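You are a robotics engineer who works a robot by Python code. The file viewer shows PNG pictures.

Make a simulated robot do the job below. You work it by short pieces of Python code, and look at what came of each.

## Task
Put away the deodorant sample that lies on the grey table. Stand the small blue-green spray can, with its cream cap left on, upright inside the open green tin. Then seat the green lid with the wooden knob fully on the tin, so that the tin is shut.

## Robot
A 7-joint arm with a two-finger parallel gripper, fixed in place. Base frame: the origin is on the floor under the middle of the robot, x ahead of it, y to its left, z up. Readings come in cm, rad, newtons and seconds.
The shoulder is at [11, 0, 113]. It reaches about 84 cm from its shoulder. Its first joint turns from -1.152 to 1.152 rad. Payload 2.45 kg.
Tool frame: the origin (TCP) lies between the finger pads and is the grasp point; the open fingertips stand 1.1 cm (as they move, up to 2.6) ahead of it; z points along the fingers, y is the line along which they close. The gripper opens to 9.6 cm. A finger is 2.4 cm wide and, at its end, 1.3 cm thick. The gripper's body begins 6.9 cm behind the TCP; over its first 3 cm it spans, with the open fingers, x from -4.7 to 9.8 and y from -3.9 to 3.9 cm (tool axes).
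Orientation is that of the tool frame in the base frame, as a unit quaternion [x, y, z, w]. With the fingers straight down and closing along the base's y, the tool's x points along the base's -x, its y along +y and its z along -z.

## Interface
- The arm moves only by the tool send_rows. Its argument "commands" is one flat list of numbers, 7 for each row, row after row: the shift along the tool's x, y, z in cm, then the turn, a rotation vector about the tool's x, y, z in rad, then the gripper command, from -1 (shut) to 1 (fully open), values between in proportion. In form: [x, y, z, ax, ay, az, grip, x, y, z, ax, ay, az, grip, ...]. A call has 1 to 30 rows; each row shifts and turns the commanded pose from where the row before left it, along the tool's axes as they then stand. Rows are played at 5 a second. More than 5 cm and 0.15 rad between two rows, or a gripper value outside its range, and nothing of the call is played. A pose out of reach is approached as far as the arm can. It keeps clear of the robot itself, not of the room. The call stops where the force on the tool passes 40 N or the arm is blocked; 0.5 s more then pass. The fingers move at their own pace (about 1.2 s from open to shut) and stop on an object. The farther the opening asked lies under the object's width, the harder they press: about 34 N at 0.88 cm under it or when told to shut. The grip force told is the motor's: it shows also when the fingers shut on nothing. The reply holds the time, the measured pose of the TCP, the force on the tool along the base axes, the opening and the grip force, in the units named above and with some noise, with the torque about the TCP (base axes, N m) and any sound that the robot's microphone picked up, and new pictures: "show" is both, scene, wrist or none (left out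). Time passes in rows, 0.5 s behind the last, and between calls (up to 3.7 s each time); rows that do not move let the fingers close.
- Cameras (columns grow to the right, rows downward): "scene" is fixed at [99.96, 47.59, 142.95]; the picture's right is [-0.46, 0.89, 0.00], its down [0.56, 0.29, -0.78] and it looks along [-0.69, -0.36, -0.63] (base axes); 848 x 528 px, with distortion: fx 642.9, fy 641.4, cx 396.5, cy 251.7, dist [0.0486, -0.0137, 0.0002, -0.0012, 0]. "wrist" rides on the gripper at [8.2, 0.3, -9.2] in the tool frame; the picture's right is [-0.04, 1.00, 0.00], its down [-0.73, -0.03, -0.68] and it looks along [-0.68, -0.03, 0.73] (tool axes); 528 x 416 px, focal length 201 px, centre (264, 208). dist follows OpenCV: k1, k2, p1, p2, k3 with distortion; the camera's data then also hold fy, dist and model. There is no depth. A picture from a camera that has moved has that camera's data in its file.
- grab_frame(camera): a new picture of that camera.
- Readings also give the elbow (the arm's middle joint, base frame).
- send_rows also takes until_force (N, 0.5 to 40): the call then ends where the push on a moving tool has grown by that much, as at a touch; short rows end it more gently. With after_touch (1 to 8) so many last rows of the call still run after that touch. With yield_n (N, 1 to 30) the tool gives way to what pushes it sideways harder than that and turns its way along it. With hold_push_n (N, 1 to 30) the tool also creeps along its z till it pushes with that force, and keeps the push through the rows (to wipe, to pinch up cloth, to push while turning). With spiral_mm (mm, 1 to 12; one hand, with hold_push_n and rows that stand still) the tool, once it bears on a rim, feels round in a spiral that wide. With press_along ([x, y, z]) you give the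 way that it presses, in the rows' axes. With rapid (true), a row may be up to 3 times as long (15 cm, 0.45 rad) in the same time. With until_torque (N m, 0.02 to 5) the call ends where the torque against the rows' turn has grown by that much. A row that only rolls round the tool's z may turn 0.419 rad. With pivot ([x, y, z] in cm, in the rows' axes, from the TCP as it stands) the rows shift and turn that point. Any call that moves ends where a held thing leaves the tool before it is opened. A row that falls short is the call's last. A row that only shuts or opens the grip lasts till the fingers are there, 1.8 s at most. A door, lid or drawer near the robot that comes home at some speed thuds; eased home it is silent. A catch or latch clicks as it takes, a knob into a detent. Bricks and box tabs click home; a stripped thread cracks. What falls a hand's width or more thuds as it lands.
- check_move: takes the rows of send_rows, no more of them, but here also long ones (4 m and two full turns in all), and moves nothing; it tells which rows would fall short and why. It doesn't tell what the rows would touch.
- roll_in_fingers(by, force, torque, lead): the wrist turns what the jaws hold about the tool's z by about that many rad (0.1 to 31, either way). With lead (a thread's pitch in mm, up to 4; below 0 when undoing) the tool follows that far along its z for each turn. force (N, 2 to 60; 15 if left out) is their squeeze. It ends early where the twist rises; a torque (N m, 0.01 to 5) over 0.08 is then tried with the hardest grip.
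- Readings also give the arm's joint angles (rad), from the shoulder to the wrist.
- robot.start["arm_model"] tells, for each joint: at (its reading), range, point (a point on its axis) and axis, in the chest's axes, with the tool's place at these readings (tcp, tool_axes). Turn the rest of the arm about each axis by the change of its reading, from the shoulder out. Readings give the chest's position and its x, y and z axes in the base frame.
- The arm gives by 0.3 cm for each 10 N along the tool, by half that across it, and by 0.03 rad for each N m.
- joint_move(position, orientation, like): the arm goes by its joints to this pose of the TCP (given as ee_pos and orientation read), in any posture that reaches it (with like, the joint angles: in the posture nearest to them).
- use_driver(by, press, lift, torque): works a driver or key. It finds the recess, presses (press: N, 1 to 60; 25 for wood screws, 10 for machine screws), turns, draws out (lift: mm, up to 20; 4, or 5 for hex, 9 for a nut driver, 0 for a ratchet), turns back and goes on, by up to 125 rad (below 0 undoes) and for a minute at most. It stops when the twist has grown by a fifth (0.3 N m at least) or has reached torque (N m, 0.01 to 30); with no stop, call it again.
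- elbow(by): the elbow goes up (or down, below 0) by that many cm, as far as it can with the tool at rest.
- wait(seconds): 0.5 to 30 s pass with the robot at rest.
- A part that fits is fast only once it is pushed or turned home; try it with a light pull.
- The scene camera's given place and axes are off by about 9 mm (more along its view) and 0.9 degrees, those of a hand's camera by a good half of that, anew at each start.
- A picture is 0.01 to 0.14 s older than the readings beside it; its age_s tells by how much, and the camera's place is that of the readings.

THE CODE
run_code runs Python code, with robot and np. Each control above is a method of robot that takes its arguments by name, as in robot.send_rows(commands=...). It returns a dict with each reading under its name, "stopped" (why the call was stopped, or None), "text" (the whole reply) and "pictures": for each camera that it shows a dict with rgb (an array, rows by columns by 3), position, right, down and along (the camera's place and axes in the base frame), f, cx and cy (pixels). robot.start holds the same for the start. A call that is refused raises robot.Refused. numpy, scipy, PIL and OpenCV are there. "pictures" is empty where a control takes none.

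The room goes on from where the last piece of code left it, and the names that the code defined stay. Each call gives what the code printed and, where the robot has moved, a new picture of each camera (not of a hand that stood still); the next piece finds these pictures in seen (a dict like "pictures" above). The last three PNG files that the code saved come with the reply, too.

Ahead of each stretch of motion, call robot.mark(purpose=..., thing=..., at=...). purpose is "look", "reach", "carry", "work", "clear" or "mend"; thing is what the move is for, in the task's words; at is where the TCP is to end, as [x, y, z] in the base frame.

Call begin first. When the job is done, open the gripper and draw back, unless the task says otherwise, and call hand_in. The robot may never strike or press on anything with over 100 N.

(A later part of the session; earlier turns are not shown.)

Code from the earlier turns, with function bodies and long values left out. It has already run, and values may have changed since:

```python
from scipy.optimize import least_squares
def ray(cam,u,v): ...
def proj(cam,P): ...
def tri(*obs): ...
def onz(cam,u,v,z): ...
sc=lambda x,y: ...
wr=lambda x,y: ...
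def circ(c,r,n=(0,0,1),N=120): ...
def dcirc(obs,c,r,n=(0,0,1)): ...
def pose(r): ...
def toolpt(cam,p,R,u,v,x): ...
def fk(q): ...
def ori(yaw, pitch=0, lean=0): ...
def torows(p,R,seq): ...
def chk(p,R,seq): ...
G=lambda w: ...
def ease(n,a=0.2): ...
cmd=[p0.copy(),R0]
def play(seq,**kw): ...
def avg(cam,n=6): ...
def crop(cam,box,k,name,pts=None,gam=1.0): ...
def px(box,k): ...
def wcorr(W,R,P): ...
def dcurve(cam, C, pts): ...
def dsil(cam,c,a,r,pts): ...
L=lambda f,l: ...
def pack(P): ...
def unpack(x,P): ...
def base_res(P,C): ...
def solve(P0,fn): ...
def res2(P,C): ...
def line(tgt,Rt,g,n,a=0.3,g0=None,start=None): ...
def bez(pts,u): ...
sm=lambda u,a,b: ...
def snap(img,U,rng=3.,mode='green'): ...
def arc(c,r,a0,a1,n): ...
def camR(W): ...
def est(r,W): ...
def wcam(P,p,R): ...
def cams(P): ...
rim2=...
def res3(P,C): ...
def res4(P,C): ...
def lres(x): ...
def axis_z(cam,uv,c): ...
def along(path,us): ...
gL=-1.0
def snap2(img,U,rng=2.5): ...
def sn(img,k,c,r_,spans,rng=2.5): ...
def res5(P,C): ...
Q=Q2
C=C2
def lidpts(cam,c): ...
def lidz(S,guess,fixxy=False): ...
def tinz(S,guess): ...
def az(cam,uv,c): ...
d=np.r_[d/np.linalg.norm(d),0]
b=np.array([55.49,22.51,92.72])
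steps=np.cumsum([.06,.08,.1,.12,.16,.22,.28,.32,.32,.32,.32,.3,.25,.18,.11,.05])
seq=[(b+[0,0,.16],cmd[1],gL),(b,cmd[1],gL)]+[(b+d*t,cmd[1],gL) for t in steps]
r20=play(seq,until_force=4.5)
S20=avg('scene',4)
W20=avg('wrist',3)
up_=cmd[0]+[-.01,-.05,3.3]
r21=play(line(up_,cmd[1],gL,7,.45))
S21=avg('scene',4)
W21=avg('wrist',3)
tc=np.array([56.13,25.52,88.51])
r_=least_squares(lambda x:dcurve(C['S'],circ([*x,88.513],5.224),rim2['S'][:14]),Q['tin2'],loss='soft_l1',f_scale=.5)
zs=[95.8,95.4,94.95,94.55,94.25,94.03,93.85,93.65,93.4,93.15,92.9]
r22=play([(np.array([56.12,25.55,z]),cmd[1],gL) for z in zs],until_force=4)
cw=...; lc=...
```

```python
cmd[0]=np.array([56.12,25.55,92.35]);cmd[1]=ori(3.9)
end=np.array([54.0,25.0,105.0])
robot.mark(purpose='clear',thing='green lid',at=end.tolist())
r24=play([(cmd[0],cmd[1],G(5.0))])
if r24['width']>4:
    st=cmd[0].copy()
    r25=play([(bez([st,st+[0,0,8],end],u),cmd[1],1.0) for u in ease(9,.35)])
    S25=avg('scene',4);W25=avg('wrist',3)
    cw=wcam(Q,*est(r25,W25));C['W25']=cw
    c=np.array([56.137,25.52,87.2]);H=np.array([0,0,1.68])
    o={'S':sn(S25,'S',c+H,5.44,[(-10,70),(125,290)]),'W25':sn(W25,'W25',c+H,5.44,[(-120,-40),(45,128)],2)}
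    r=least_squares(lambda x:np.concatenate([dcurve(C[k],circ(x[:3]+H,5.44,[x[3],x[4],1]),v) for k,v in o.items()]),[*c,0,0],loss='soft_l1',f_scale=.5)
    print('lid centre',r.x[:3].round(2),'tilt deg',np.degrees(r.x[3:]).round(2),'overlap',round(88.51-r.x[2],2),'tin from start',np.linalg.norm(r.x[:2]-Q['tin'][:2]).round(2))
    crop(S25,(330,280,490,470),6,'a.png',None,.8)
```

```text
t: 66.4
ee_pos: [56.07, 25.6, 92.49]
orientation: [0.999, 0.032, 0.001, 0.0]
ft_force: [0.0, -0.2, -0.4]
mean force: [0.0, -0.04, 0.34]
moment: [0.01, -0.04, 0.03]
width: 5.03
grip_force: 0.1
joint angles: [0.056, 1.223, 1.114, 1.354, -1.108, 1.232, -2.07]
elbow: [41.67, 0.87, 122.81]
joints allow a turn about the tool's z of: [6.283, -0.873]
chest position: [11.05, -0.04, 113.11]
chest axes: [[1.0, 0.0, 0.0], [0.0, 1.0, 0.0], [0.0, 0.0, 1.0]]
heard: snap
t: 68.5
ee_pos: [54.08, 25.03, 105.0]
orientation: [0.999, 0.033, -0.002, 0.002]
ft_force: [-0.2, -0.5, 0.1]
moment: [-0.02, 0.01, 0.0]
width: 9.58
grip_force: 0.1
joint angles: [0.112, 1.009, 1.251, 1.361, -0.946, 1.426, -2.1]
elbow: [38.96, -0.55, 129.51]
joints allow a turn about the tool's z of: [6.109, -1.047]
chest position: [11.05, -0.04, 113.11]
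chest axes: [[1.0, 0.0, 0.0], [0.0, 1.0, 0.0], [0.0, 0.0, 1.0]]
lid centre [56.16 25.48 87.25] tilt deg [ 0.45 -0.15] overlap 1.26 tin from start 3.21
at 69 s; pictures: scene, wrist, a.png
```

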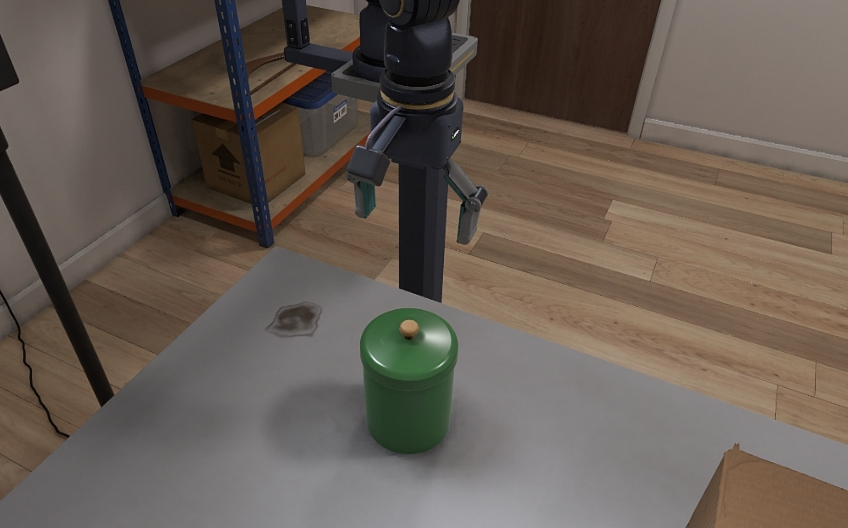

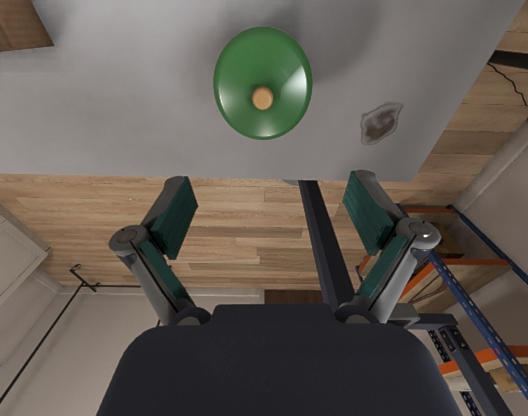

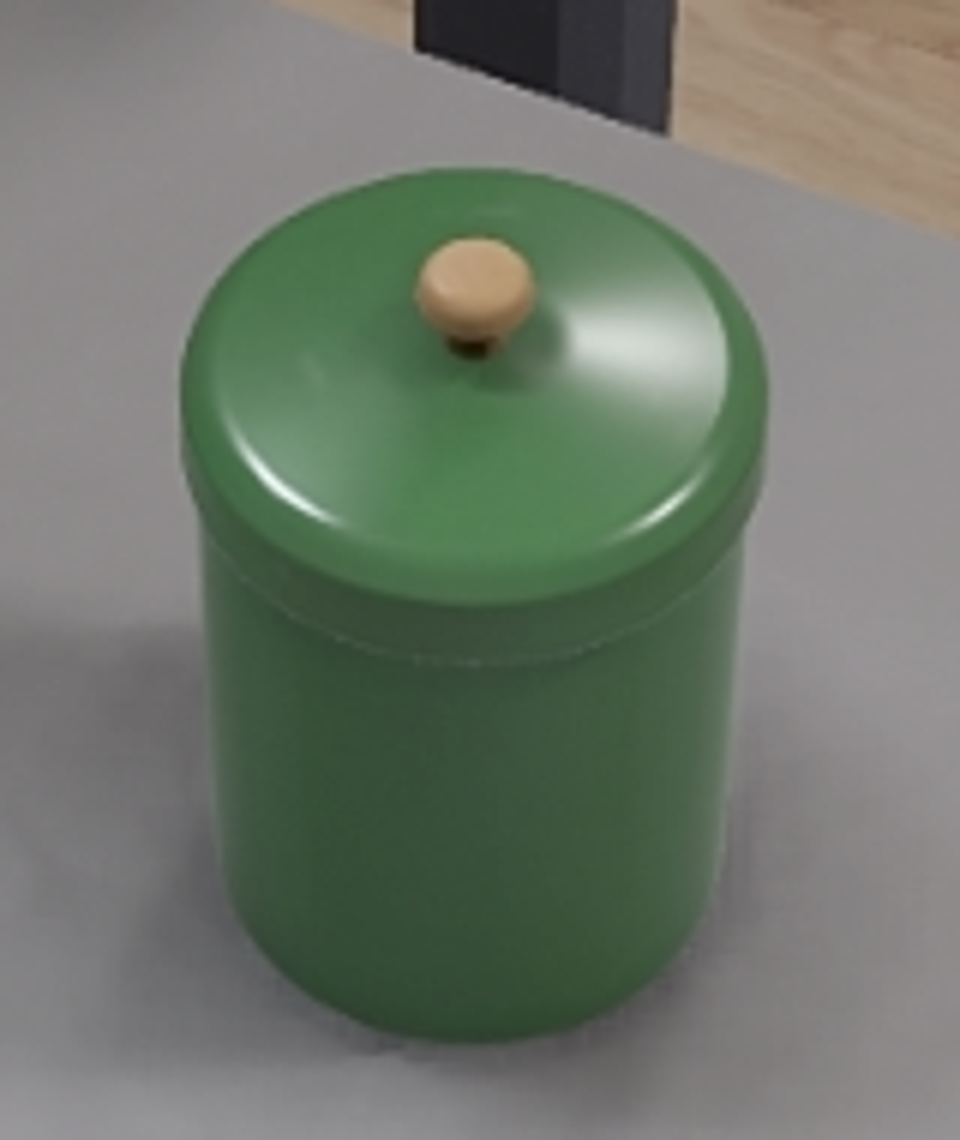

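Request:
hand_in()

```text
Handed in.
```

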